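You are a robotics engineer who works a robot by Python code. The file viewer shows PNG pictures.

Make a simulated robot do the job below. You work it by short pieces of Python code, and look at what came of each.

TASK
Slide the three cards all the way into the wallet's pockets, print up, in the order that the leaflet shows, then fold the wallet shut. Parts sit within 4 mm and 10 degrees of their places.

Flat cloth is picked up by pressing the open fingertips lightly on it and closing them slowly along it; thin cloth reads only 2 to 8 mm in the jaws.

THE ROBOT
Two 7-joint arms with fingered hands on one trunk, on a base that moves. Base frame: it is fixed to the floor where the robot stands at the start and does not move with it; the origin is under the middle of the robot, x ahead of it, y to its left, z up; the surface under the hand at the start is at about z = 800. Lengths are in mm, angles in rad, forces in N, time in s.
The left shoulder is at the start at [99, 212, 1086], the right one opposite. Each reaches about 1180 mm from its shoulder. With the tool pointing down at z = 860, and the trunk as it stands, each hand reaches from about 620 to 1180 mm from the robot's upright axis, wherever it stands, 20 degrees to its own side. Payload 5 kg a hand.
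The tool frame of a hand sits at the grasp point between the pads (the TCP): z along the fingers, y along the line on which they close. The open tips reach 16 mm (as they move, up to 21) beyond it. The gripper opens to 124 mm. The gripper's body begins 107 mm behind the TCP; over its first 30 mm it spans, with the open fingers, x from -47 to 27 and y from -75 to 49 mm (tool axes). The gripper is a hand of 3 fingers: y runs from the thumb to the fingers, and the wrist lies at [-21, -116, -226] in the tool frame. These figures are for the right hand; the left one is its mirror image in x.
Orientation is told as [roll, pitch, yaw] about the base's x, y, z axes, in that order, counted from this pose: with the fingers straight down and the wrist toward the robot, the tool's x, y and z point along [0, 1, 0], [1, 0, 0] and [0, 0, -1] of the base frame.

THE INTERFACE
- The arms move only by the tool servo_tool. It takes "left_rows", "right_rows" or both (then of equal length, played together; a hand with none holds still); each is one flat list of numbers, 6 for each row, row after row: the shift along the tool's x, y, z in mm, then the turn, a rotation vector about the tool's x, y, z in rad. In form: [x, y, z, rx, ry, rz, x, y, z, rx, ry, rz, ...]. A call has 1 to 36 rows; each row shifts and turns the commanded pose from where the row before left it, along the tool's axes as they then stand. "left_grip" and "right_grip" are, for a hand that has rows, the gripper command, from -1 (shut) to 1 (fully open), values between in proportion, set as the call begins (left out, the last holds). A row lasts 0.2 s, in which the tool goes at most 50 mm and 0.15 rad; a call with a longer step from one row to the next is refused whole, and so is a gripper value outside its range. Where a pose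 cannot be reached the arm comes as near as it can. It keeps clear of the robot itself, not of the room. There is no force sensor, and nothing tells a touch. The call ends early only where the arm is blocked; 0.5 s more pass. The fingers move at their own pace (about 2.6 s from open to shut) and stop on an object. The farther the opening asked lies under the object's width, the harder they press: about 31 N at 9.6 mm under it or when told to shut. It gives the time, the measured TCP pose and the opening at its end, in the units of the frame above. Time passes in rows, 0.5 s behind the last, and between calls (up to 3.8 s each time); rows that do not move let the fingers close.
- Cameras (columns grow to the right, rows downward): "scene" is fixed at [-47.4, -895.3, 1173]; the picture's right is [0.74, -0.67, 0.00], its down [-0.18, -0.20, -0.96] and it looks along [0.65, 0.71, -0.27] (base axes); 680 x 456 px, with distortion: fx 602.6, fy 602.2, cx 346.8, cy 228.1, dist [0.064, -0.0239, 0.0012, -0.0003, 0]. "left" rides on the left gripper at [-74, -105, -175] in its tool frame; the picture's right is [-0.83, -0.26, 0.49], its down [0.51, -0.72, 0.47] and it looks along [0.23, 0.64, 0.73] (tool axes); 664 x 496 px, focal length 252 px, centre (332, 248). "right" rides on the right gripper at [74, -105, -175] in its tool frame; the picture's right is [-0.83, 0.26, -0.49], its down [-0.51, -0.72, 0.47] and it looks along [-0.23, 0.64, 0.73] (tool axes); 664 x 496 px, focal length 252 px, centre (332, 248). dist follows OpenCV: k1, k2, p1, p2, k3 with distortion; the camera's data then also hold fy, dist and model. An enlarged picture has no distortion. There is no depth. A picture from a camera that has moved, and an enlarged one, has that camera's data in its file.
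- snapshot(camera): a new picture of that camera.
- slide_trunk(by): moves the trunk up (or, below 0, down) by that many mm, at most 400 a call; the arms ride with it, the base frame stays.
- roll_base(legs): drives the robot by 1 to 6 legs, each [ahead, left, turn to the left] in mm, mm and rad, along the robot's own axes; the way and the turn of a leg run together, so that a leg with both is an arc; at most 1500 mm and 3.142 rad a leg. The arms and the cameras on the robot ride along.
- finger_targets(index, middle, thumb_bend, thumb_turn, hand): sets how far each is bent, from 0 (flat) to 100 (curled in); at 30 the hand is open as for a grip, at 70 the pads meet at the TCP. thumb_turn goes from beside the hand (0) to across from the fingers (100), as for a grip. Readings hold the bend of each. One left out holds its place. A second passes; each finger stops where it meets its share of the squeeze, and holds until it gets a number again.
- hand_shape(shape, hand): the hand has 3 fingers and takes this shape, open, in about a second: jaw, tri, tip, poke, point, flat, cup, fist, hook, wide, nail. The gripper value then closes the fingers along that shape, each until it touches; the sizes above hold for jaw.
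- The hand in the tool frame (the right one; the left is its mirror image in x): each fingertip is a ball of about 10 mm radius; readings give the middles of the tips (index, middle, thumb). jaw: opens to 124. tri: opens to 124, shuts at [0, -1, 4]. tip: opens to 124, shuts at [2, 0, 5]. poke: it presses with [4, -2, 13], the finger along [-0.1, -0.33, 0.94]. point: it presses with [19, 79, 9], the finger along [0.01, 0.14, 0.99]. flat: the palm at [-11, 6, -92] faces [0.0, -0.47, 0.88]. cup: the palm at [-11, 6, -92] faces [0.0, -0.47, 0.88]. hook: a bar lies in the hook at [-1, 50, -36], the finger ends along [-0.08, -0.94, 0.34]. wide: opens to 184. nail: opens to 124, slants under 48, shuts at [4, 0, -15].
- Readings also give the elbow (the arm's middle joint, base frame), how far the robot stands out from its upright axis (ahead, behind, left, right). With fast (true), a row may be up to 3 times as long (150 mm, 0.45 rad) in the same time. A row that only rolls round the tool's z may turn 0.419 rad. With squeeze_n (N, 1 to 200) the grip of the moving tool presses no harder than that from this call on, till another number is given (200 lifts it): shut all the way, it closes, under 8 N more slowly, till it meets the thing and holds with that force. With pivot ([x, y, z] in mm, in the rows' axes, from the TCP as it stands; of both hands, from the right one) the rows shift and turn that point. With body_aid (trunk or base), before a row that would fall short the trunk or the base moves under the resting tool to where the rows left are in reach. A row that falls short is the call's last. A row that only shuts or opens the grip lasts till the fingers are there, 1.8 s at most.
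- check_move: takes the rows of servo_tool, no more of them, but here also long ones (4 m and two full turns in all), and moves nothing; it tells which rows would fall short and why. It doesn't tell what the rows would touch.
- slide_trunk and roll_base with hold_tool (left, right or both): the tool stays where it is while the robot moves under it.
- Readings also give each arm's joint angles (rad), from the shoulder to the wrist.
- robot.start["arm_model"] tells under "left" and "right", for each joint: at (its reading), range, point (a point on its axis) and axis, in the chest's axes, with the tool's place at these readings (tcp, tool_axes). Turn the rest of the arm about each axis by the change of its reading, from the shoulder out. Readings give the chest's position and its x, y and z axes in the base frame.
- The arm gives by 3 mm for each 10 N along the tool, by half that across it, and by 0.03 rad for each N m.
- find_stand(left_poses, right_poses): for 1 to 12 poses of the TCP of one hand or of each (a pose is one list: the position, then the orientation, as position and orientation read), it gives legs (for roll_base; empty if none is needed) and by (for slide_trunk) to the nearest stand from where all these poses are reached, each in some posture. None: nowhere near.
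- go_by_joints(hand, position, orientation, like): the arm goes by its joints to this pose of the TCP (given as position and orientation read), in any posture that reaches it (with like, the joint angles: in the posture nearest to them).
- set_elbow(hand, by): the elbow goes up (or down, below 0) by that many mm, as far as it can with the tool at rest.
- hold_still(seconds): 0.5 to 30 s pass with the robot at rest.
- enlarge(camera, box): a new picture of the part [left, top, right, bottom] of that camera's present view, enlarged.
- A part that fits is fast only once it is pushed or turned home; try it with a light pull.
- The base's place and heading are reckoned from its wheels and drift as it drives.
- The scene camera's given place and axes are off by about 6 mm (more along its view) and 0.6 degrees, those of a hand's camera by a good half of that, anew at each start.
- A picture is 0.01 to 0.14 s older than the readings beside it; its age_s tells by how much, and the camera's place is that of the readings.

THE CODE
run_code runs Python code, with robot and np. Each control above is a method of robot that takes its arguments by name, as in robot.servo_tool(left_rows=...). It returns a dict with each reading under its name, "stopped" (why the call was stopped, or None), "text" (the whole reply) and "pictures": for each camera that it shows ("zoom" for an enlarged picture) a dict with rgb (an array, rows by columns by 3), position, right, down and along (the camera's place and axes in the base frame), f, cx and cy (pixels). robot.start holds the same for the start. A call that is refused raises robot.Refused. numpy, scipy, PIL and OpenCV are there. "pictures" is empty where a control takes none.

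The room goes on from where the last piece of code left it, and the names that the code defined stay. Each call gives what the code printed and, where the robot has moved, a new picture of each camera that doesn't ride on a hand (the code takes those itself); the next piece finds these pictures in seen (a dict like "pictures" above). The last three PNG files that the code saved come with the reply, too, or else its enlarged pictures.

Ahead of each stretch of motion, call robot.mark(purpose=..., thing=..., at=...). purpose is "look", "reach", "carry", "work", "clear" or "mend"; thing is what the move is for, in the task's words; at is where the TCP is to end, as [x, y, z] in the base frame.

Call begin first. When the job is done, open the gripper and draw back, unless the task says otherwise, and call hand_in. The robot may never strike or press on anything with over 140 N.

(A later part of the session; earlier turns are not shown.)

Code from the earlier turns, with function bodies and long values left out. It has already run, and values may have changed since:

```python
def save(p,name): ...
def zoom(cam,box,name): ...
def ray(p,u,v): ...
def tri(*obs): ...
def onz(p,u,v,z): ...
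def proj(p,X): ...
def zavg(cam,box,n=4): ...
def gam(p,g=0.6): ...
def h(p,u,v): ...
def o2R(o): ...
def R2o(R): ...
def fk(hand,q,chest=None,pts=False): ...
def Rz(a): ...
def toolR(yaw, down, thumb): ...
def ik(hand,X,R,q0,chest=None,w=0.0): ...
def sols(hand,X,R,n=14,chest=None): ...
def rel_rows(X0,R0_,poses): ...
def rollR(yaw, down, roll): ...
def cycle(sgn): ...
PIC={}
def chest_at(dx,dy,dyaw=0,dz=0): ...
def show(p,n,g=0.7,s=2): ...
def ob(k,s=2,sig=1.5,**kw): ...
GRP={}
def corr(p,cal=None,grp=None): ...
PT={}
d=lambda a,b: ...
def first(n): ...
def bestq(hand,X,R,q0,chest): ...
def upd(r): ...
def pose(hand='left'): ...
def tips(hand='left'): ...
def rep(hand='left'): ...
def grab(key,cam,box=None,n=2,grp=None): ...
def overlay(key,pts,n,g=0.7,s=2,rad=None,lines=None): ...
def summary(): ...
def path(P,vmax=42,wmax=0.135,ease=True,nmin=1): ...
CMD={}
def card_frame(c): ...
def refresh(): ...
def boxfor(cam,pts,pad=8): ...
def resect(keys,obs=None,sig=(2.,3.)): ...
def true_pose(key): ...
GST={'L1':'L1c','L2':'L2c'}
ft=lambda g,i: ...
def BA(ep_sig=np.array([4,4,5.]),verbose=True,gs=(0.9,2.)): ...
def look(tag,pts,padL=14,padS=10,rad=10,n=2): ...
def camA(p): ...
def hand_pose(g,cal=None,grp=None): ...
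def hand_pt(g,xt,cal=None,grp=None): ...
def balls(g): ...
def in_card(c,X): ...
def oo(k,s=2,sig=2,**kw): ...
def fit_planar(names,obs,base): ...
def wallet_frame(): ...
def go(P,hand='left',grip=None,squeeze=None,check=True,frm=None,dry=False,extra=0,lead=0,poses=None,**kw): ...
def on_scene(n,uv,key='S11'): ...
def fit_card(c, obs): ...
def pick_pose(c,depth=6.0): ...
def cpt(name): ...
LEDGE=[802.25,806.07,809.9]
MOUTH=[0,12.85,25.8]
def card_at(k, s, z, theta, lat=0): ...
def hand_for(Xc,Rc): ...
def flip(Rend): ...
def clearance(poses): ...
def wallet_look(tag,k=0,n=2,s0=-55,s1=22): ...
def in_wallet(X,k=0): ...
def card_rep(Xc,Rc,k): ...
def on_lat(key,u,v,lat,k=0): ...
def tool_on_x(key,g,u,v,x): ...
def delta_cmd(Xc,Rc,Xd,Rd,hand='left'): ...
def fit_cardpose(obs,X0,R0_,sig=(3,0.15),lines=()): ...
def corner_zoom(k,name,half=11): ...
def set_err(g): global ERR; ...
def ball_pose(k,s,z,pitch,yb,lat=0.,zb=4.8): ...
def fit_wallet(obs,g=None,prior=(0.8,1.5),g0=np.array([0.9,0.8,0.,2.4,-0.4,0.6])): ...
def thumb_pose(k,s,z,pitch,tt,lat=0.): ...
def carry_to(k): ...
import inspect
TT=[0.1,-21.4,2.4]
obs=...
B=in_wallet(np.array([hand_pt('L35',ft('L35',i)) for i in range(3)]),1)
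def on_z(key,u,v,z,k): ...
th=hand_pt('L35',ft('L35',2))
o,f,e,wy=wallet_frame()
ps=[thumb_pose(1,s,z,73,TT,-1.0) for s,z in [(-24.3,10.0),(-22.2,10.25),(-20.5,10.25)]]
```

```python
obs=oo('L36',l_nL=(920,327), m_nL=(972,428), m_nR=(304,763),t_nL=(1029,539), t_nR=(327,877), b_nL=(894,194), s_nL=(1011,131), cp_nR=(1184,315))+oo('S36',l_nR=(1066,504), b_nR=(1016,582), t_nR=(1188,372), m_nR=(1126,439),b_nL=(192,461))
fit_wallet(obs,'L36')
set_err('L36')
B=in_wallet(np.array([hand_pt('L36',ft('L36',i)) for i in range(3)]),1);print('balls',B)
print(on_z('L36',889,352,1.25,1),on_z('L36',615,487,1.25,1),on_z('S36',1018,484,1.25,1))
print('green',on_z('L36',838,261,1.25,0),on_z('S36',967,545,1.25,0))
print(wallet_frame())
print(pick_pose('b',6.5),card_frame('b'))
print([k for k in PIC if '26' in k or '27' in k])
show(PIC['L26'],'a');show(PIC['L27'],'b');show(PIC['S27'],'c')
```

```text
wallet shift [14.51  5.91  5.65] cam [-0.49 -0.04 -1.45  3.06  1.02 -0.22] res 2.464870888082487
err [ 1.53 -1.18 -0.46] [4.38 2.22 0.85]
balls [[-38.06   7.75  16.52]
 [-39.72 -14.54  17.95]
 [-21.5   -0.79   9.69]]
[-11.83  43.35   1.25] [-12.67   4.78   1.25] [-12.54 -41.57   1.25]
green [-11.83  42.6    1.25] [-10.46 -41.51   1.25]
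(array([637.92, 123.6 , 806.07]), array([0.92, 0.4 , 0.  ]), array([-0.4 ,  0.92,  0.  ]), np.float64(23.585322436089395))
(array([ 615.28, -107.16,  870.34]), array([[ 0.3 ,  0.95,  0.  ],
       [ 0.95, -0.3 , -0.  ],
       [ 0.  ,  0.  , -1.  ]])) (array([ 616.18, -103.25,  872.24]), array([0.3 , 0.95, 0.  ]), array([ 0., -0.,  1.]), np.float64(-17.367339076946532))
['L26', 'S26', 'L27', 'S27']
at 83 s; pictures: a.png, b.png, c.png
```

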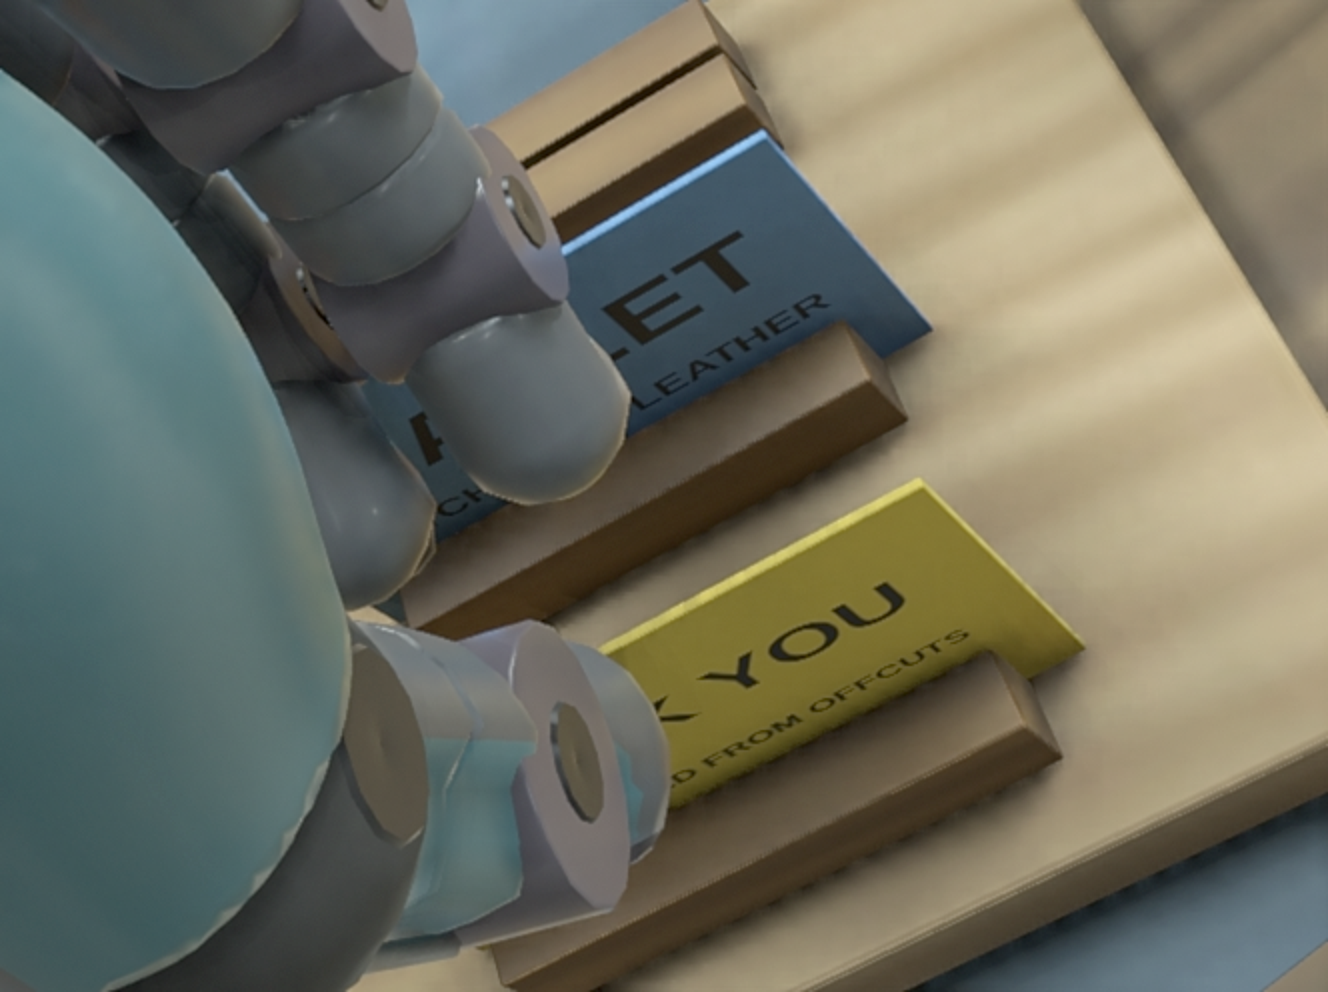

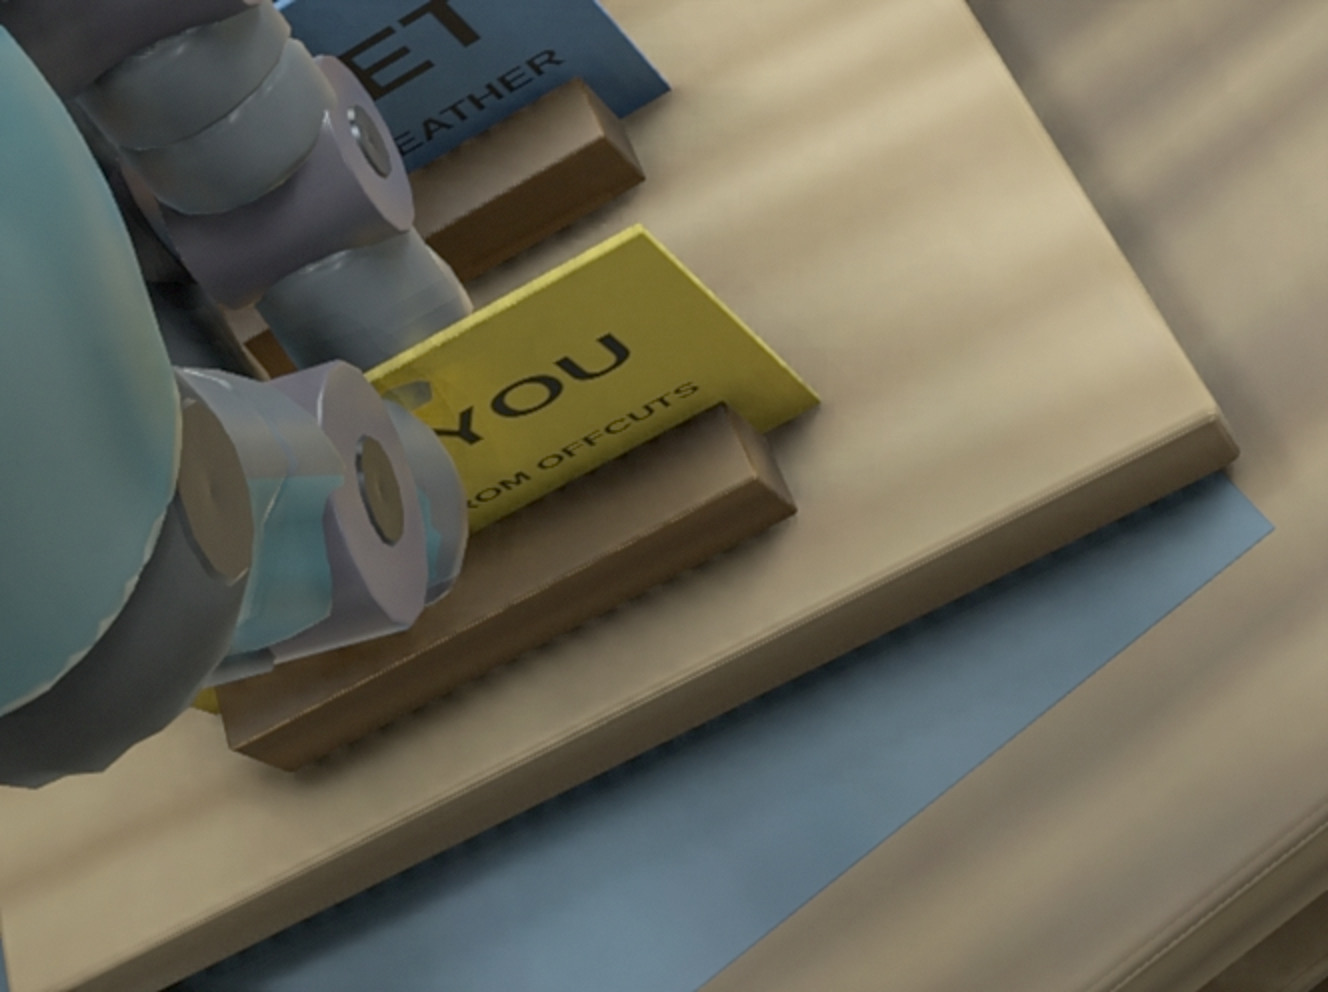

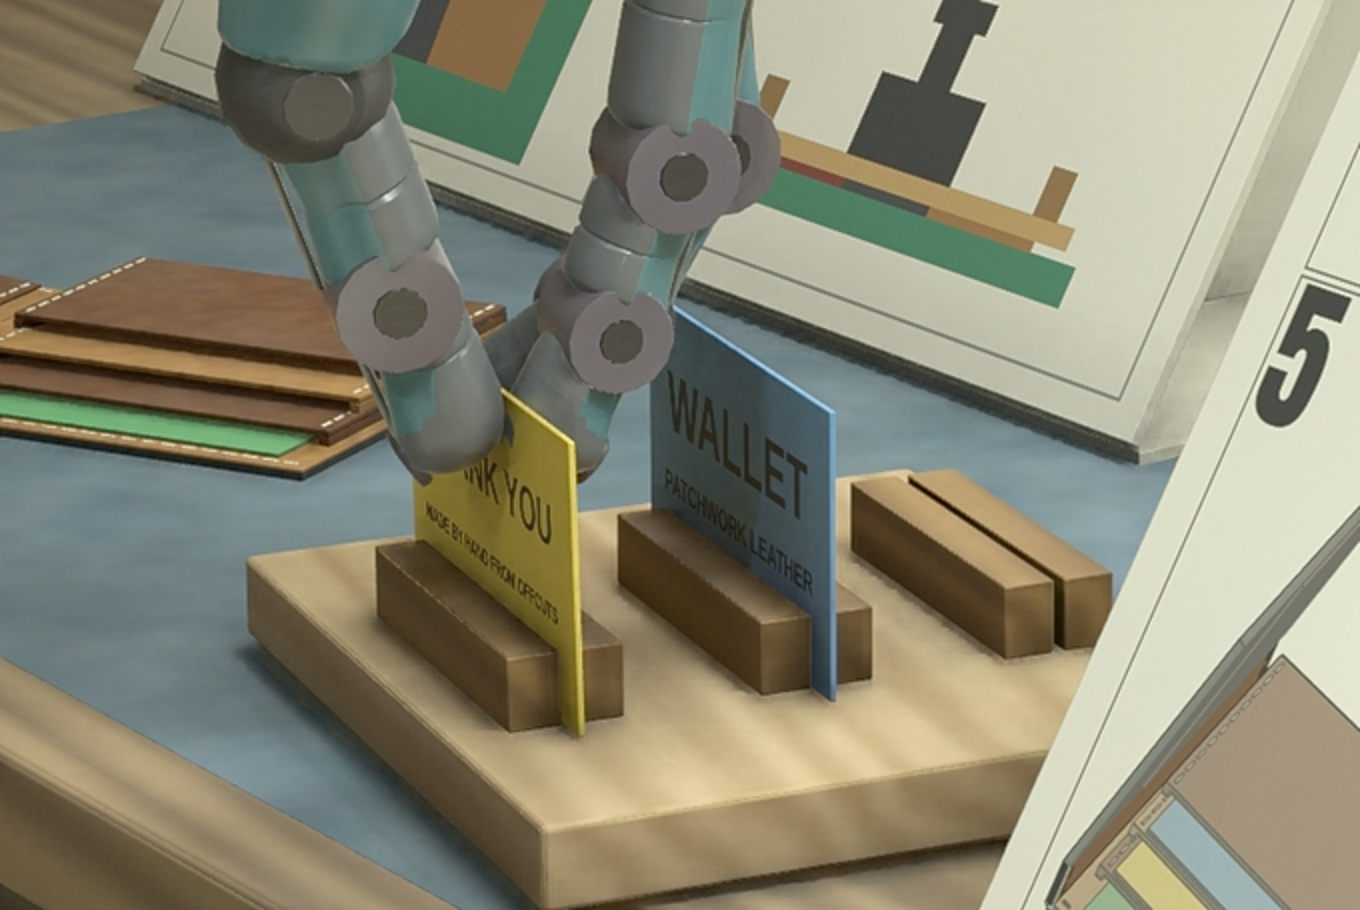

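```python
ps=[thumb_pose(1,s,z,73,TT,-1.0) for s,z in [(-21.6,10.5),(-20.5,10.55)]]
print([p[0]-CMD['left'][0] for p in ps])
robot.mark(purpose='work',thing='the yellow card',at=[float(v) for v in ps[-1][0]])
go(None,poses=ps)
wallet_look('37',k=1,s0=-50,s1=25)
o,f,e,wy=wallet_frame();P=o+f*(MOUTH[1]-12)
grab('Sz37','scene',boxfor('scene',[P-e*52,P+e*0,P+f*20-e*50,P-f*16-e*50-[0,0,6]],2),4,grp='S')
show(PIC['L37'],'a');show(PIC['Sz37'],'b')
```

```text
[array([ 0.06, -0.39,  0.82]), array([1.07, 0.05, 0.87])]
2 rows; err [ 1.06 -2.23  0.38] rot mrad [2.74 1.18 0.22]
position [611.4, 110.2, 813.5]; orientation [0.002, 0.297, -2.73]; width 4.9; fingertips [[-8.3, -7.5, -9.0], [14.0, -6.5, -10.8], [0.1, -21.4, 2.4]]; bend [77.0, 77.0, 63.0, 100.0]; joint angles [2.108, 0.468, -1.41, 0.881, 1.693, -1.845, -2.292]; elbow [241.1, 246.4, 1050.1]; t 84.1 [1021.0, 297.0, 478.0, 669.0] [-215.8, -151.2, 1099.5] [-295.2, -150.5, 0.007]
at 84 s; pictures: scene, a.png, b.png
```

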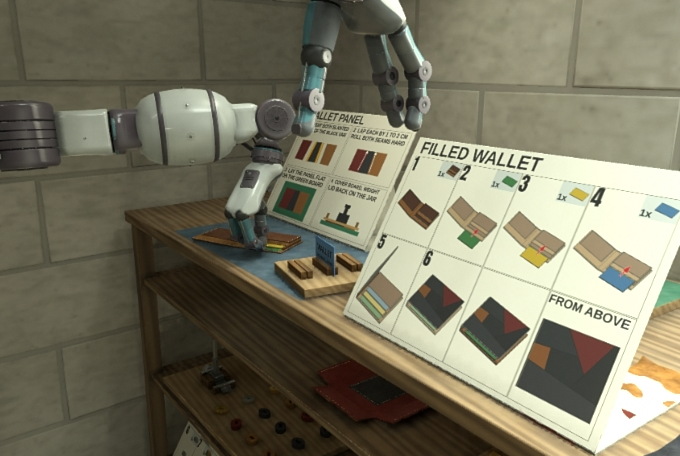

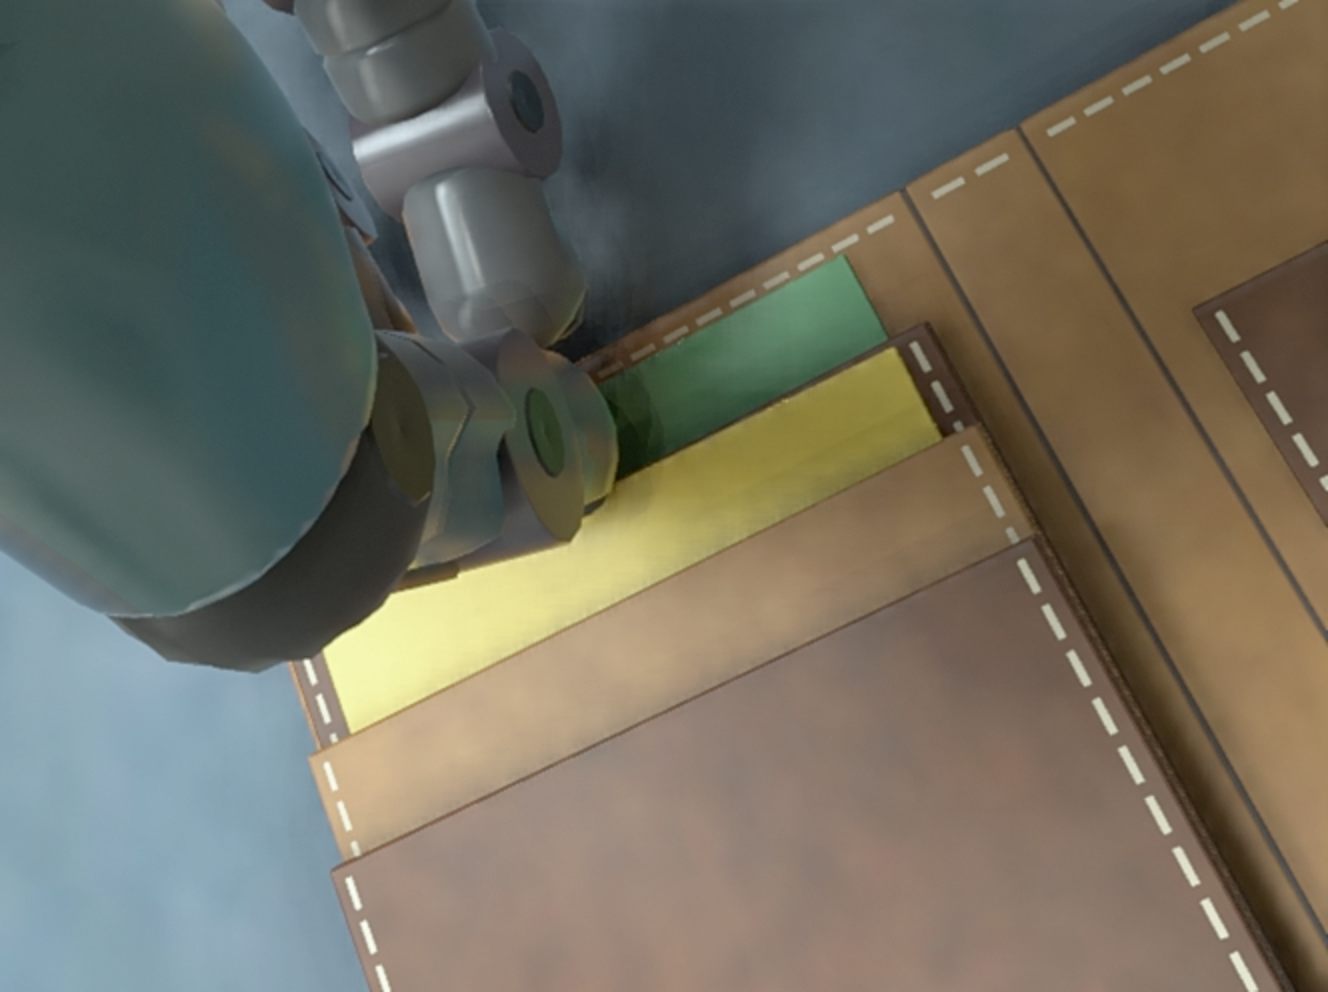

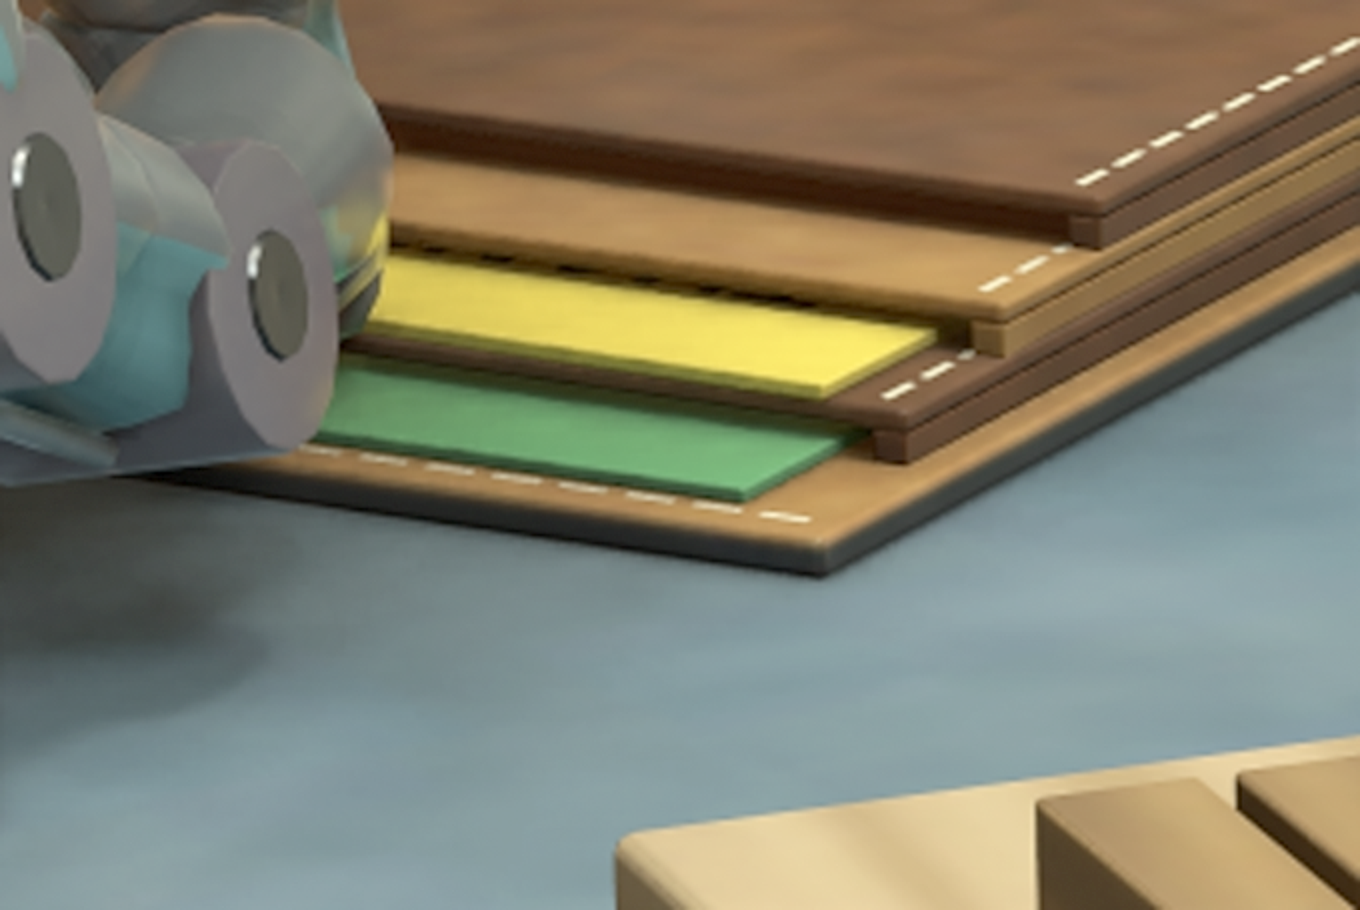

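```python
X,R=CMD['left'];o,f,e,wy=wallet_frame()
Xp,Rp=pick_pose('b',6.5)
Xr=X-f*8+[0,0,32]
P=[(np.array([590,52,885.]),rollR(10,77,-130)),(np.array([602,-42,914.]),rollR(-5,84,-55)),(Xp+[-2,0,24],Rp)]
ps=go(P,frm=(Xr,R),dry=True)
robot.mark(purpose='clear',thing='the yellow card',at=[float(v) for v in Xr])
go(None,poses=[(X-f*3+[0,0,4],R),(X-f*6+[0,0,16],R),(Xr,R)])
grab('S38','scene',boxfor('scene',[o+f*s+e*l for s in(-20,40) for l in(-56,56)],3),2,grp='S')
grab('L38','left',boxfor('left',[o+f*s+e*l for s in(-20,40) for l in(-56,56)],3),2,grp='L38');GST['L38']='L38'
robot.mark(purpose='reach',thing='the blue card',at=[float(v) for v in Xp])
go(P,grip=15/62-1,squeeze=6)
look('39',[PT['bTL'],PT['bTR'],PT['bBR'],PT['k3L'],PT['k3R']])
show(PIC['L39'],'a');show(PIC['S39'],'b');show(PIC['L38'],'c')
```

```text
20 rows every row is in reach
left fingertips at the last pose, as now bent (base frame): [[612.0, -110.0, 872.0], [620.0, -90.0, 874.0], [602.0, -99.0, 860.0]]
3 rows; err [ 1.69 -2.93  0.48] rot mrad [2.74 1.18 0.22]
position [604.7, 106.3, 845.6]; orientation [0.002, 0.297, -2.73]; width 4.9; fingertips [[-8.3, -7.5, -9.0], [14.0, -6.5, -10.8], [0.1, -21.4, 2.4]]; bend [77.0, 77.0, 63.0, 100.0]; joint angles [2.131, 0.487, -1.386, 0.932, 1.702, -1.881, -2.25]; elbow [233.2, 251.8, 1061.6]; t 85.2 [1014.0, 297.0, 488.0, 669.0] [-215.9, -151.2, 1099.5] [-295.2, -150.5, 0.007]
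20 rows; err [ 1.32 -1.34  1.86] rot mrad [1.85 2.57 2.12]
position [614.6, -108.5, 896.2]; orientation [0.001, 0.003, -0.301]; width 16.3; fingertips [[-7.6, 17.2, 4.8], [16.0, 17.4, 5.6], [-0.2, -18.9, 3.2]]; bend [65.0, 65.0, 65.0, 100.0]; joint angles [2.164, 0.548, -1.44, 1.51, 1.127, -1.171, 0.709]; elbow [226.2, 283.4, 1072.7]; t 89.5 [984.0, 297.0, 516.0, 669.0] [-214.4, -152.4, 1097.7] [-295.2, -150.5, 0.007]
at 89 s; pictures: scene, a.png, b.png, c.png
```

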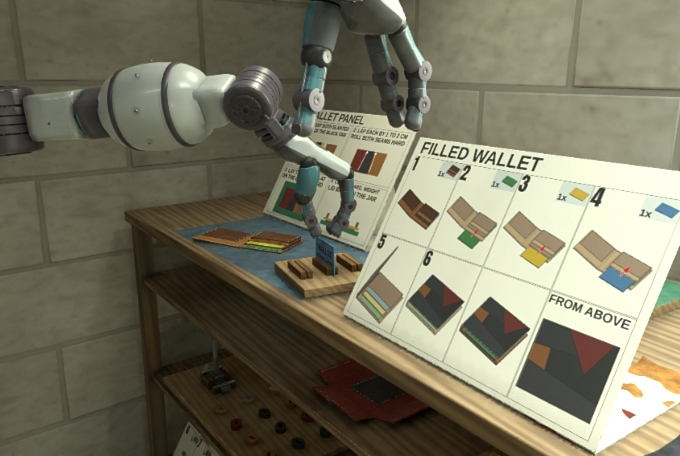

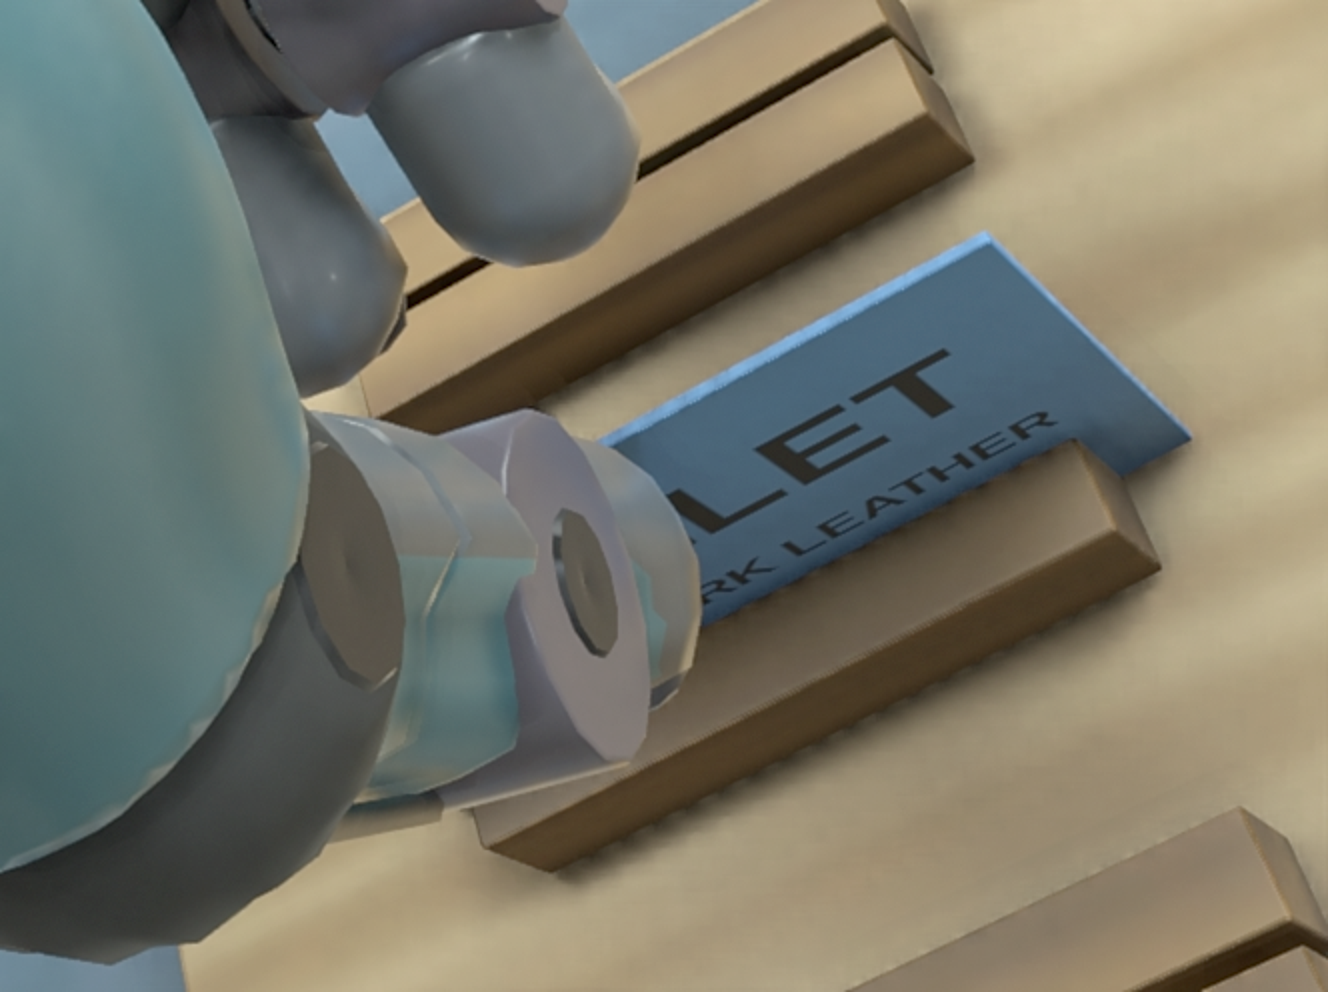

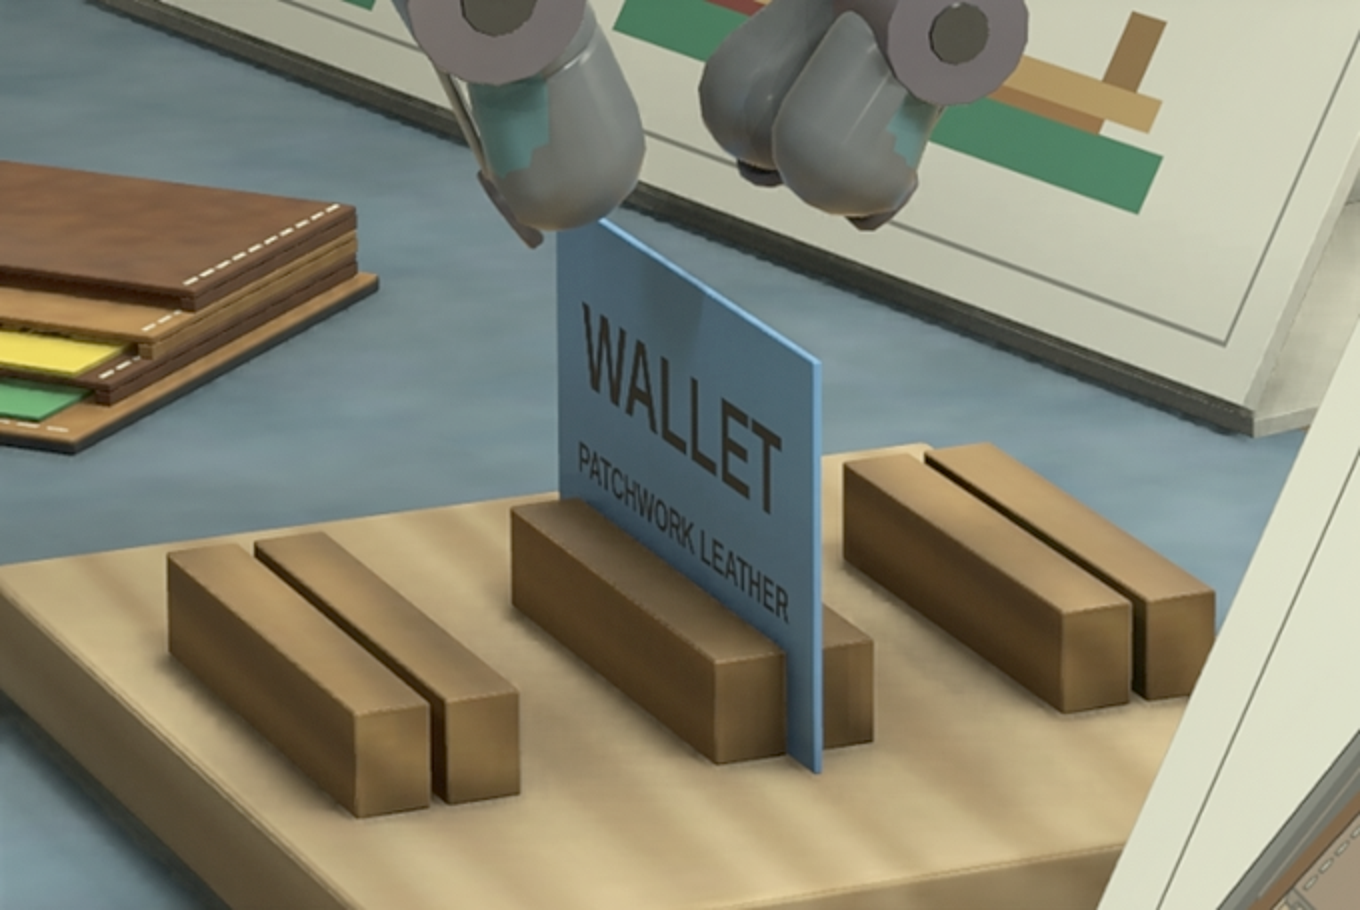

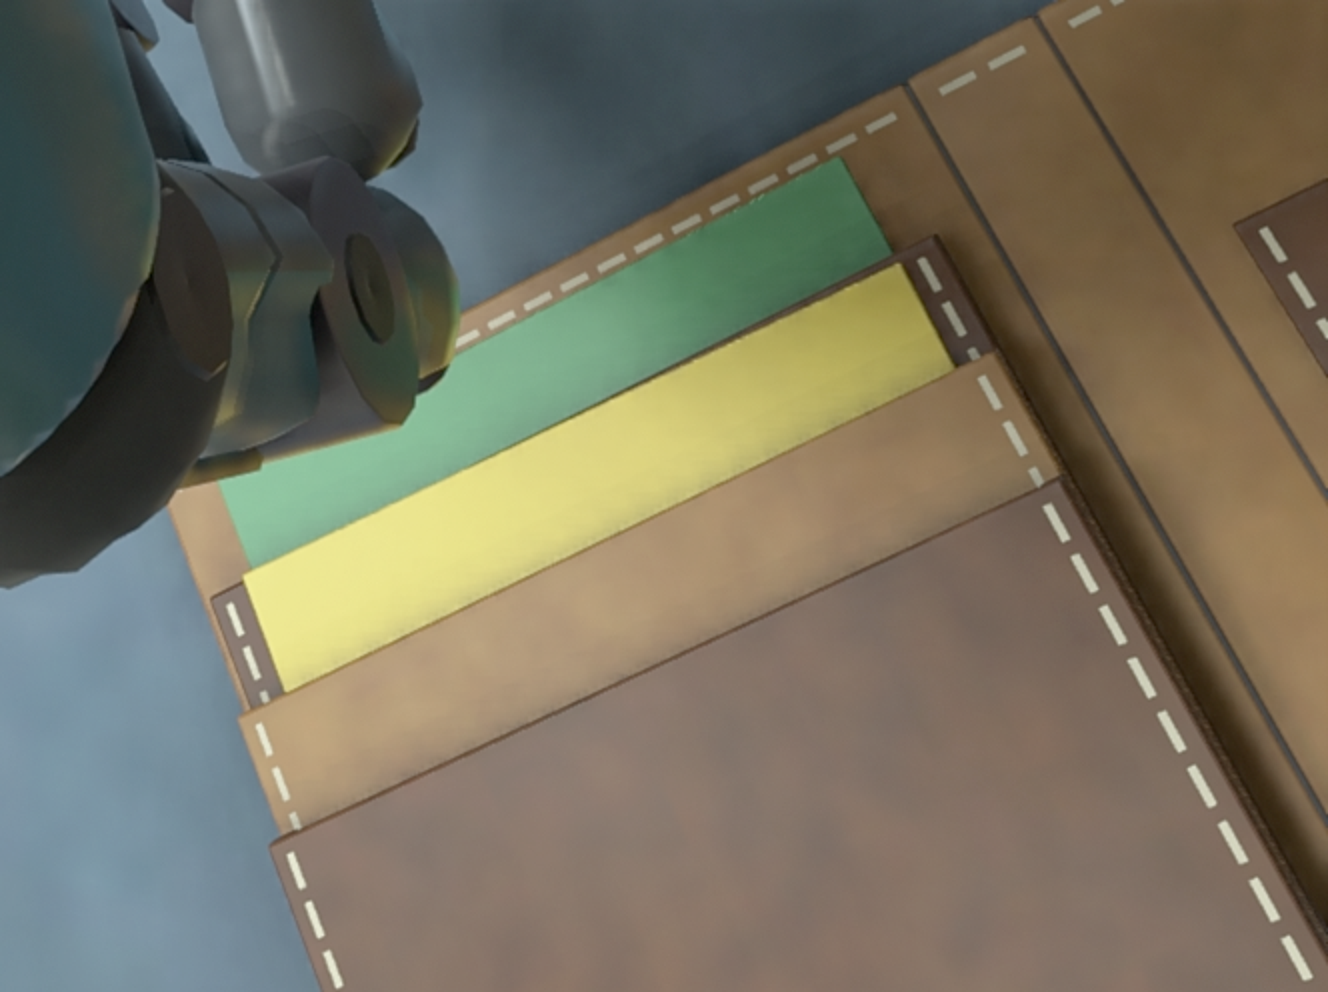

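```python
names=['bTL','bTR','bBR','k1L','k1R','k2R','k3L','k3R','k4R','k5L','k5R','k6R']
for key in ('L39','S39'):
    print(key,{n:tuple((proj(corr(PIC[key]),PT[n])*2).round().astype(int).tolist()) for n in names})
overlay('L39',[PT[n] for n in names],'a');overlay('S39',[PT[n] for n in names],'b')
print(GRP.get('L26'),GRP.get('L27'))
```

```text
L39 {'bTL': (149, 682), 'bTR': (973, 234), 'bBR': (1179, 432), 'k1L': (617, 1380), 'k1R': (1341, 1060), 'k2R': (1226, 801), 'k3L': (476, 842), 'k3R': (1102, 524), 'k4R': (1012, 328), 'k5L': (366, 416), 'k5R': (916, 109), 'k6R': (846, -48)}
S39 {'bTL': (560, 190), 'bTR': (817, 360), 'bBR': (816, 771), 'k1L': (168, 552), 'k1R': (355, 712), 'k2R': (519, 689), 'k3L': (512, 505), 'k3R': (716, 661), 'k4R': (871, 638), 'k5L': (843, 461), 'k5R': (1062, 611), 'k6R': (1213, 589)}
[-0.55  0.02 -0.6  -0.62  0.15  0.71] None
at 89 s; pictures: a.png, b.png
```

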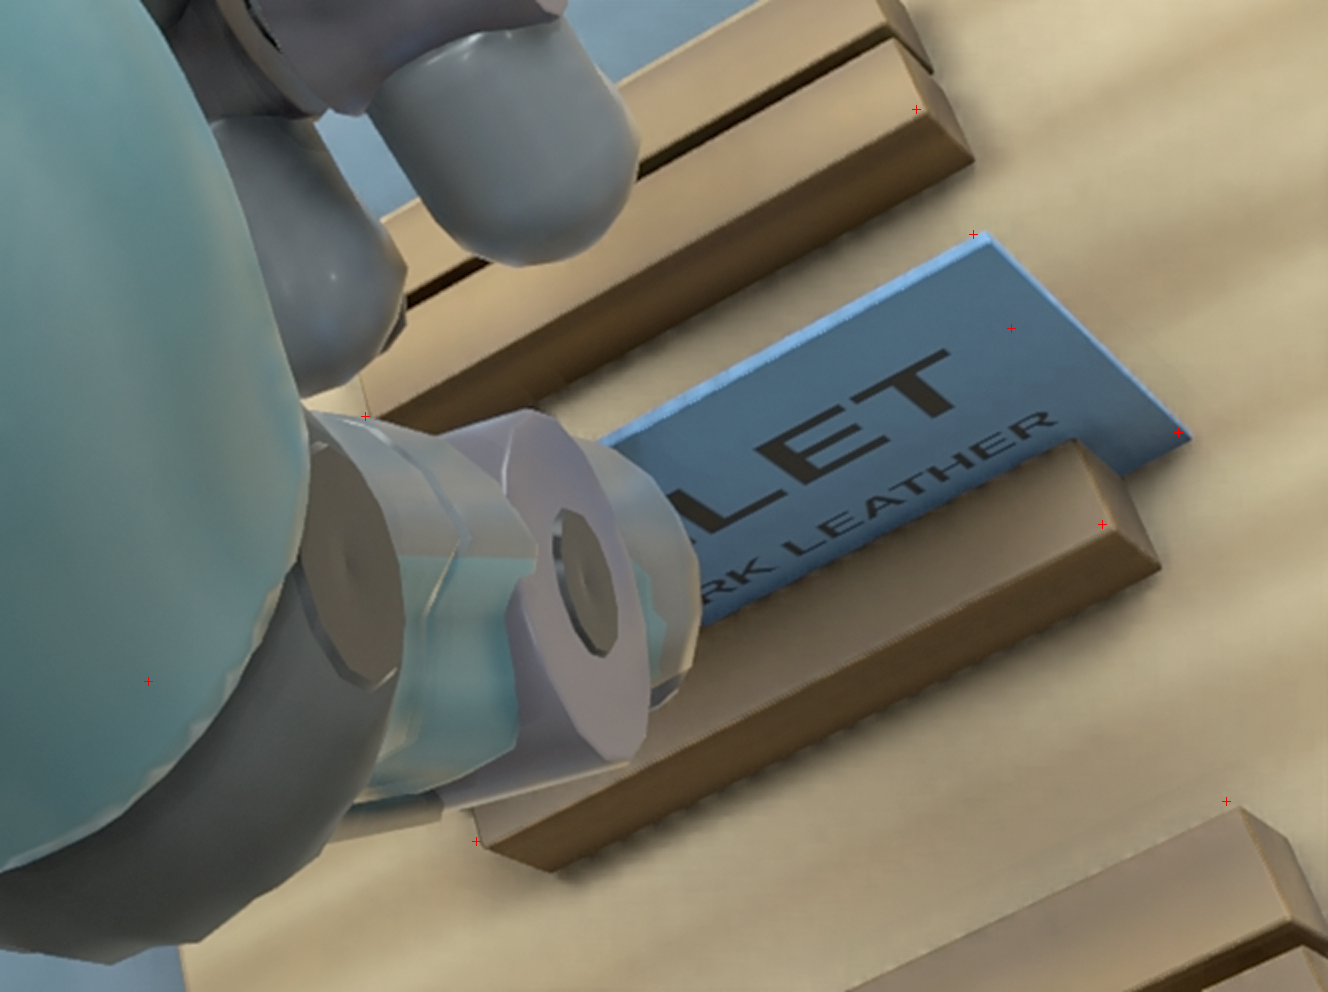

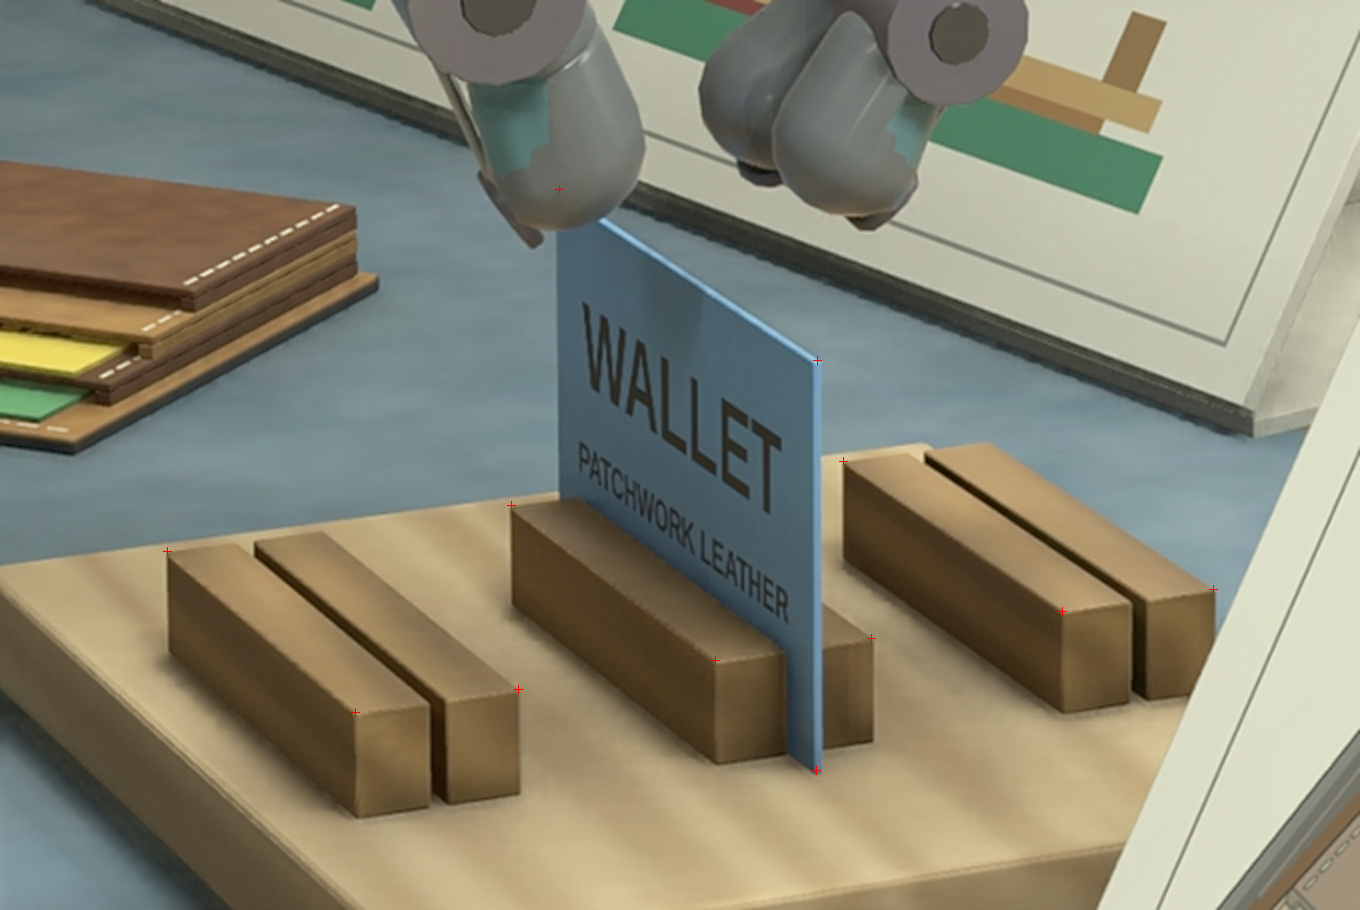

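```python
resect(None,oo('L39',bTR=(988,236), bBR=(1191,437), k3R=(1114,529), k3L=(483,846), k5R=(926,112), k2R=(1241,806)))
set_err('L39')
Xp,Rp=pick_pose('b',7.0)
Xg,Rg=Xp-ERR[0],ERR[1].T@Rp
print(Xg,CMD['left'][0])
robot.mark(purpose='reach',thing='the blue card',at=[float(v) for v in Xp])
go([(Xg,Rg)],nmin=3)
look('40',[PT['bTL'],PT['bTR'],PT['bBR'],PT['k3L'],PT['k3R']])
for key in ('L40',):
    print(key,{n:tuple((proj(corr(PIC[key]),PT[n])*2).round().astype(int).tolist()) for n in names})
show(PIC['L40'],'a');show(PIC['S40'],'b')
```

```text
resect [ 1.16  1.06 -0.4  -1.99 -0.39  0.16] res 0.6285861436777509
err [ 0.57 -0.76  0.86] [-1.1  0.6  2.6]
[ 614.71 -106.4   868.98] [ 613.28 -107.16  894.34]
3 rows; err [ 1.49 -1.7   0.12] rot mrad [2.66 2.56 3.72]
position [616.2, -108.1, 869.1]; orientation [0.003, 0.003, -0.302]; width 16.3; fingertips [[-7.6, 17.2, 4.8], [16.0, 17.4, 5.6], [-0.2, -18.9, 3.2]]; bend [65.0, 65.0, 65.0, 100.0]; joint angles [2.136, 0.55, -1.457, 1.504, 1.103, -1.138, 0.716]; elbow [222.4, 286.2, 1063.1]; t 90.4 [986.0, 297.0, 516.0, 669.0] [-214.1, -151.2, 1099.6] [-295.1, -150.5, 0.007]
L40 {'bTL': (138, 647), 'bTR': (969, 179), 'bBR': (1189, 397), 'k1L': (612, 1356), 'k1R': (1348, 1024), 'k2R': (1232, 762), 'k3L': (481, 813), 'k3R': (1109, 486), 'k4R': (1020, 292), 'k5L': (381, 393), 'k5R': (927, 78), 'k6R': (859, -74)}
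at 90 s; pictures: scene, a.png, b.png
```

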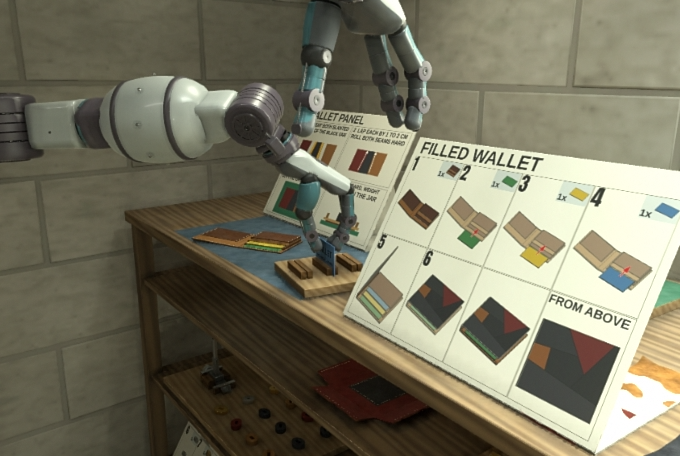

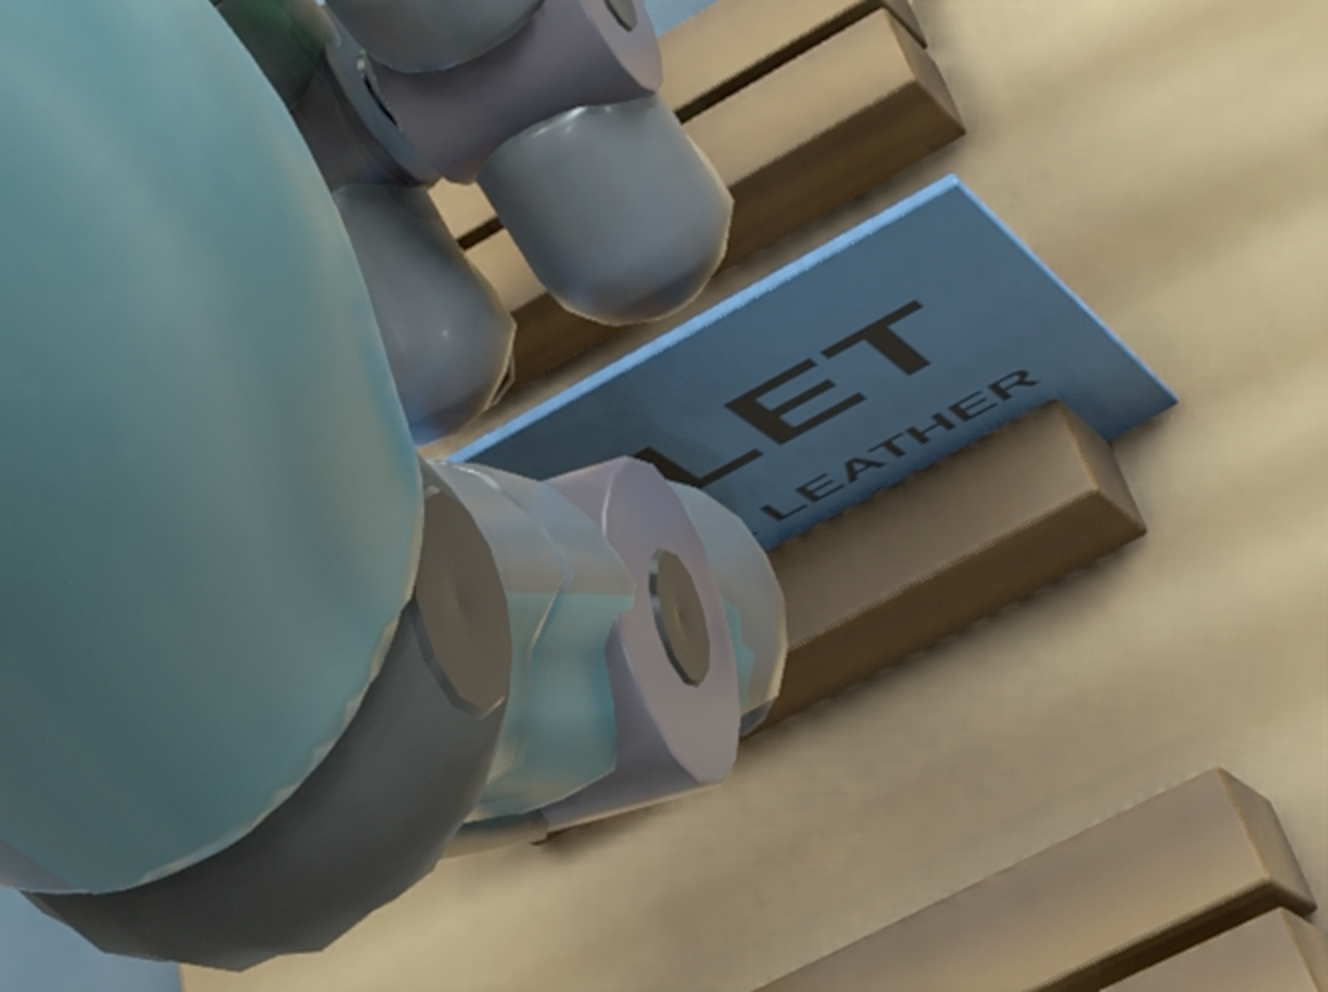

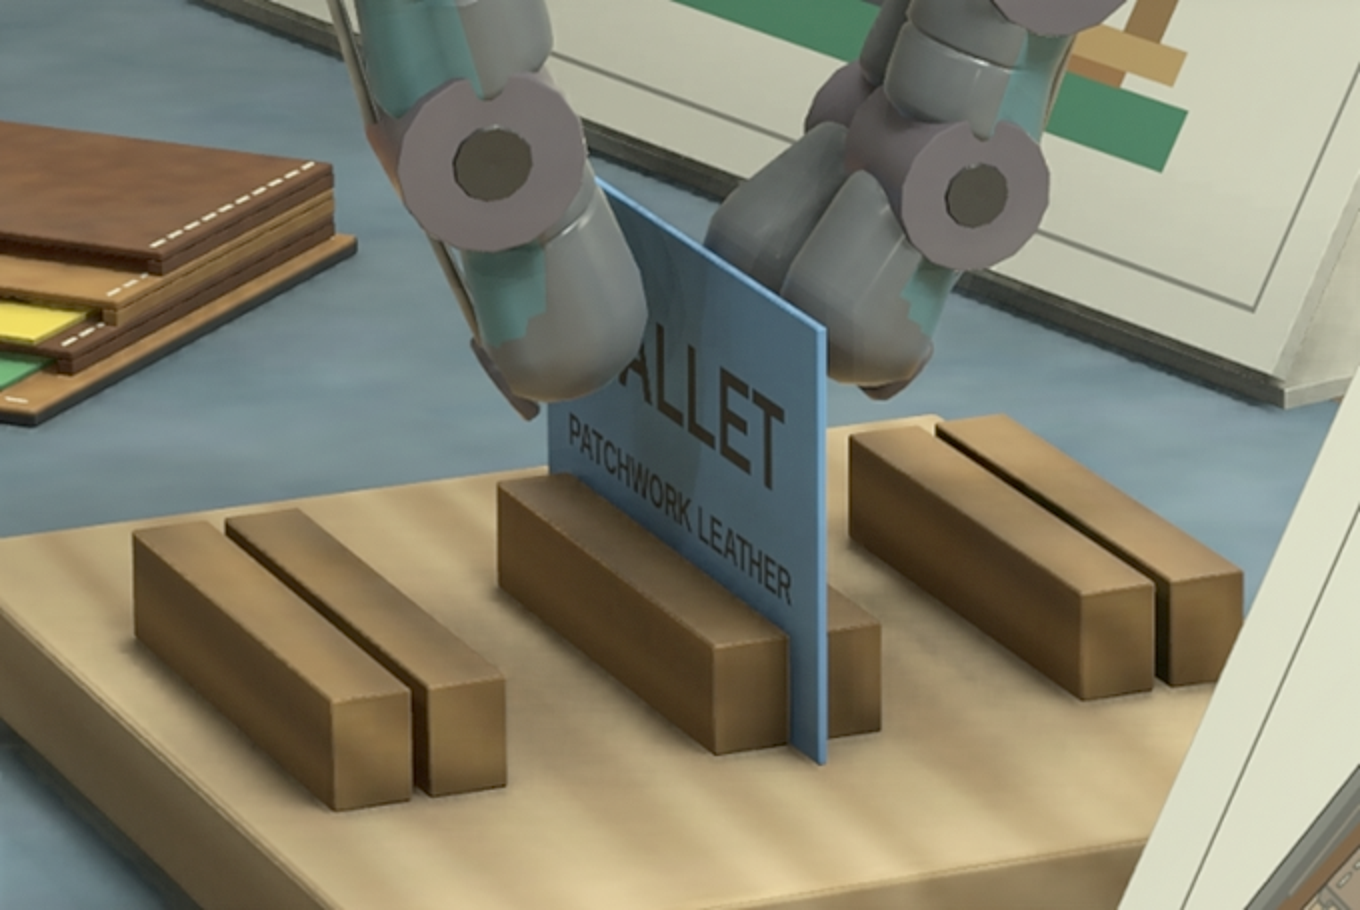

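```python
resect(None,oo('L40',bTR=(956,177), bBR=(1178,401), k3R=(1095,486), k5R=(916,79), k2R=(1219,768)))
set_err('L40')
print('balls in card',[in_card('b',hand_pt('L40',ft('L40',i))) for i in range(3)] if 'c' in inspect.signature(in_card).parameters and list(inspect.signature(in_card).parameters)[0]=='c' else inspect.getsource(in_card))
robot.mark(purpose='reach',thing='the blue card',at=[float(v) for v in Xp])
r=upd(robot.servo_tool(left_rows=[0.]*6,left_grip=-1,squeeze_n=6));rep('left')
look('41',[PT['bTL'],PT['bTR'],PT['bBR'],PT['k3L'],PT['k3R']])
show(PIC['L41'],'a');show(PIC['S41'],'b');show(PIC['S38'],'c')
```

```text
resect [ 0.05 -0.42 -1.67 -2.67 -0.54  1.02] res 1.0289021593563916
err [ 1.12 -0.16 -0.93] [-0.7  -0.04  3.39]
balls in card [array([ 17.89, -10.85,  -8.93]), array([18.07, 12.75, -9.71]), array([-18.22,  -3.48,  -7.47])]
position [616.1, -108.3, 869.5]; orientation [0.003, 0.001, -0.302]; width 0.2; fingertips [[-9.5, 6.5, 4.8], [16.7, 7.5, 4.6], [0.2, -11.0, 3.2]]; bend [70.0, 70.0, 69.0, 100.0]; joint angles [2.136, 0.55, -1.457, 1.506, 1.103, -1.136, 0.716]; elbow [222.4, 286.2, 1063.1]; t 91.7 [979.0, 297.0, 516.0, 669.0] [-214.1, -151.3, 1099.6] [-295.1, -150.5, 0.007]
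at 92 s; pictures: scene, a.png, b.png, c.png
```

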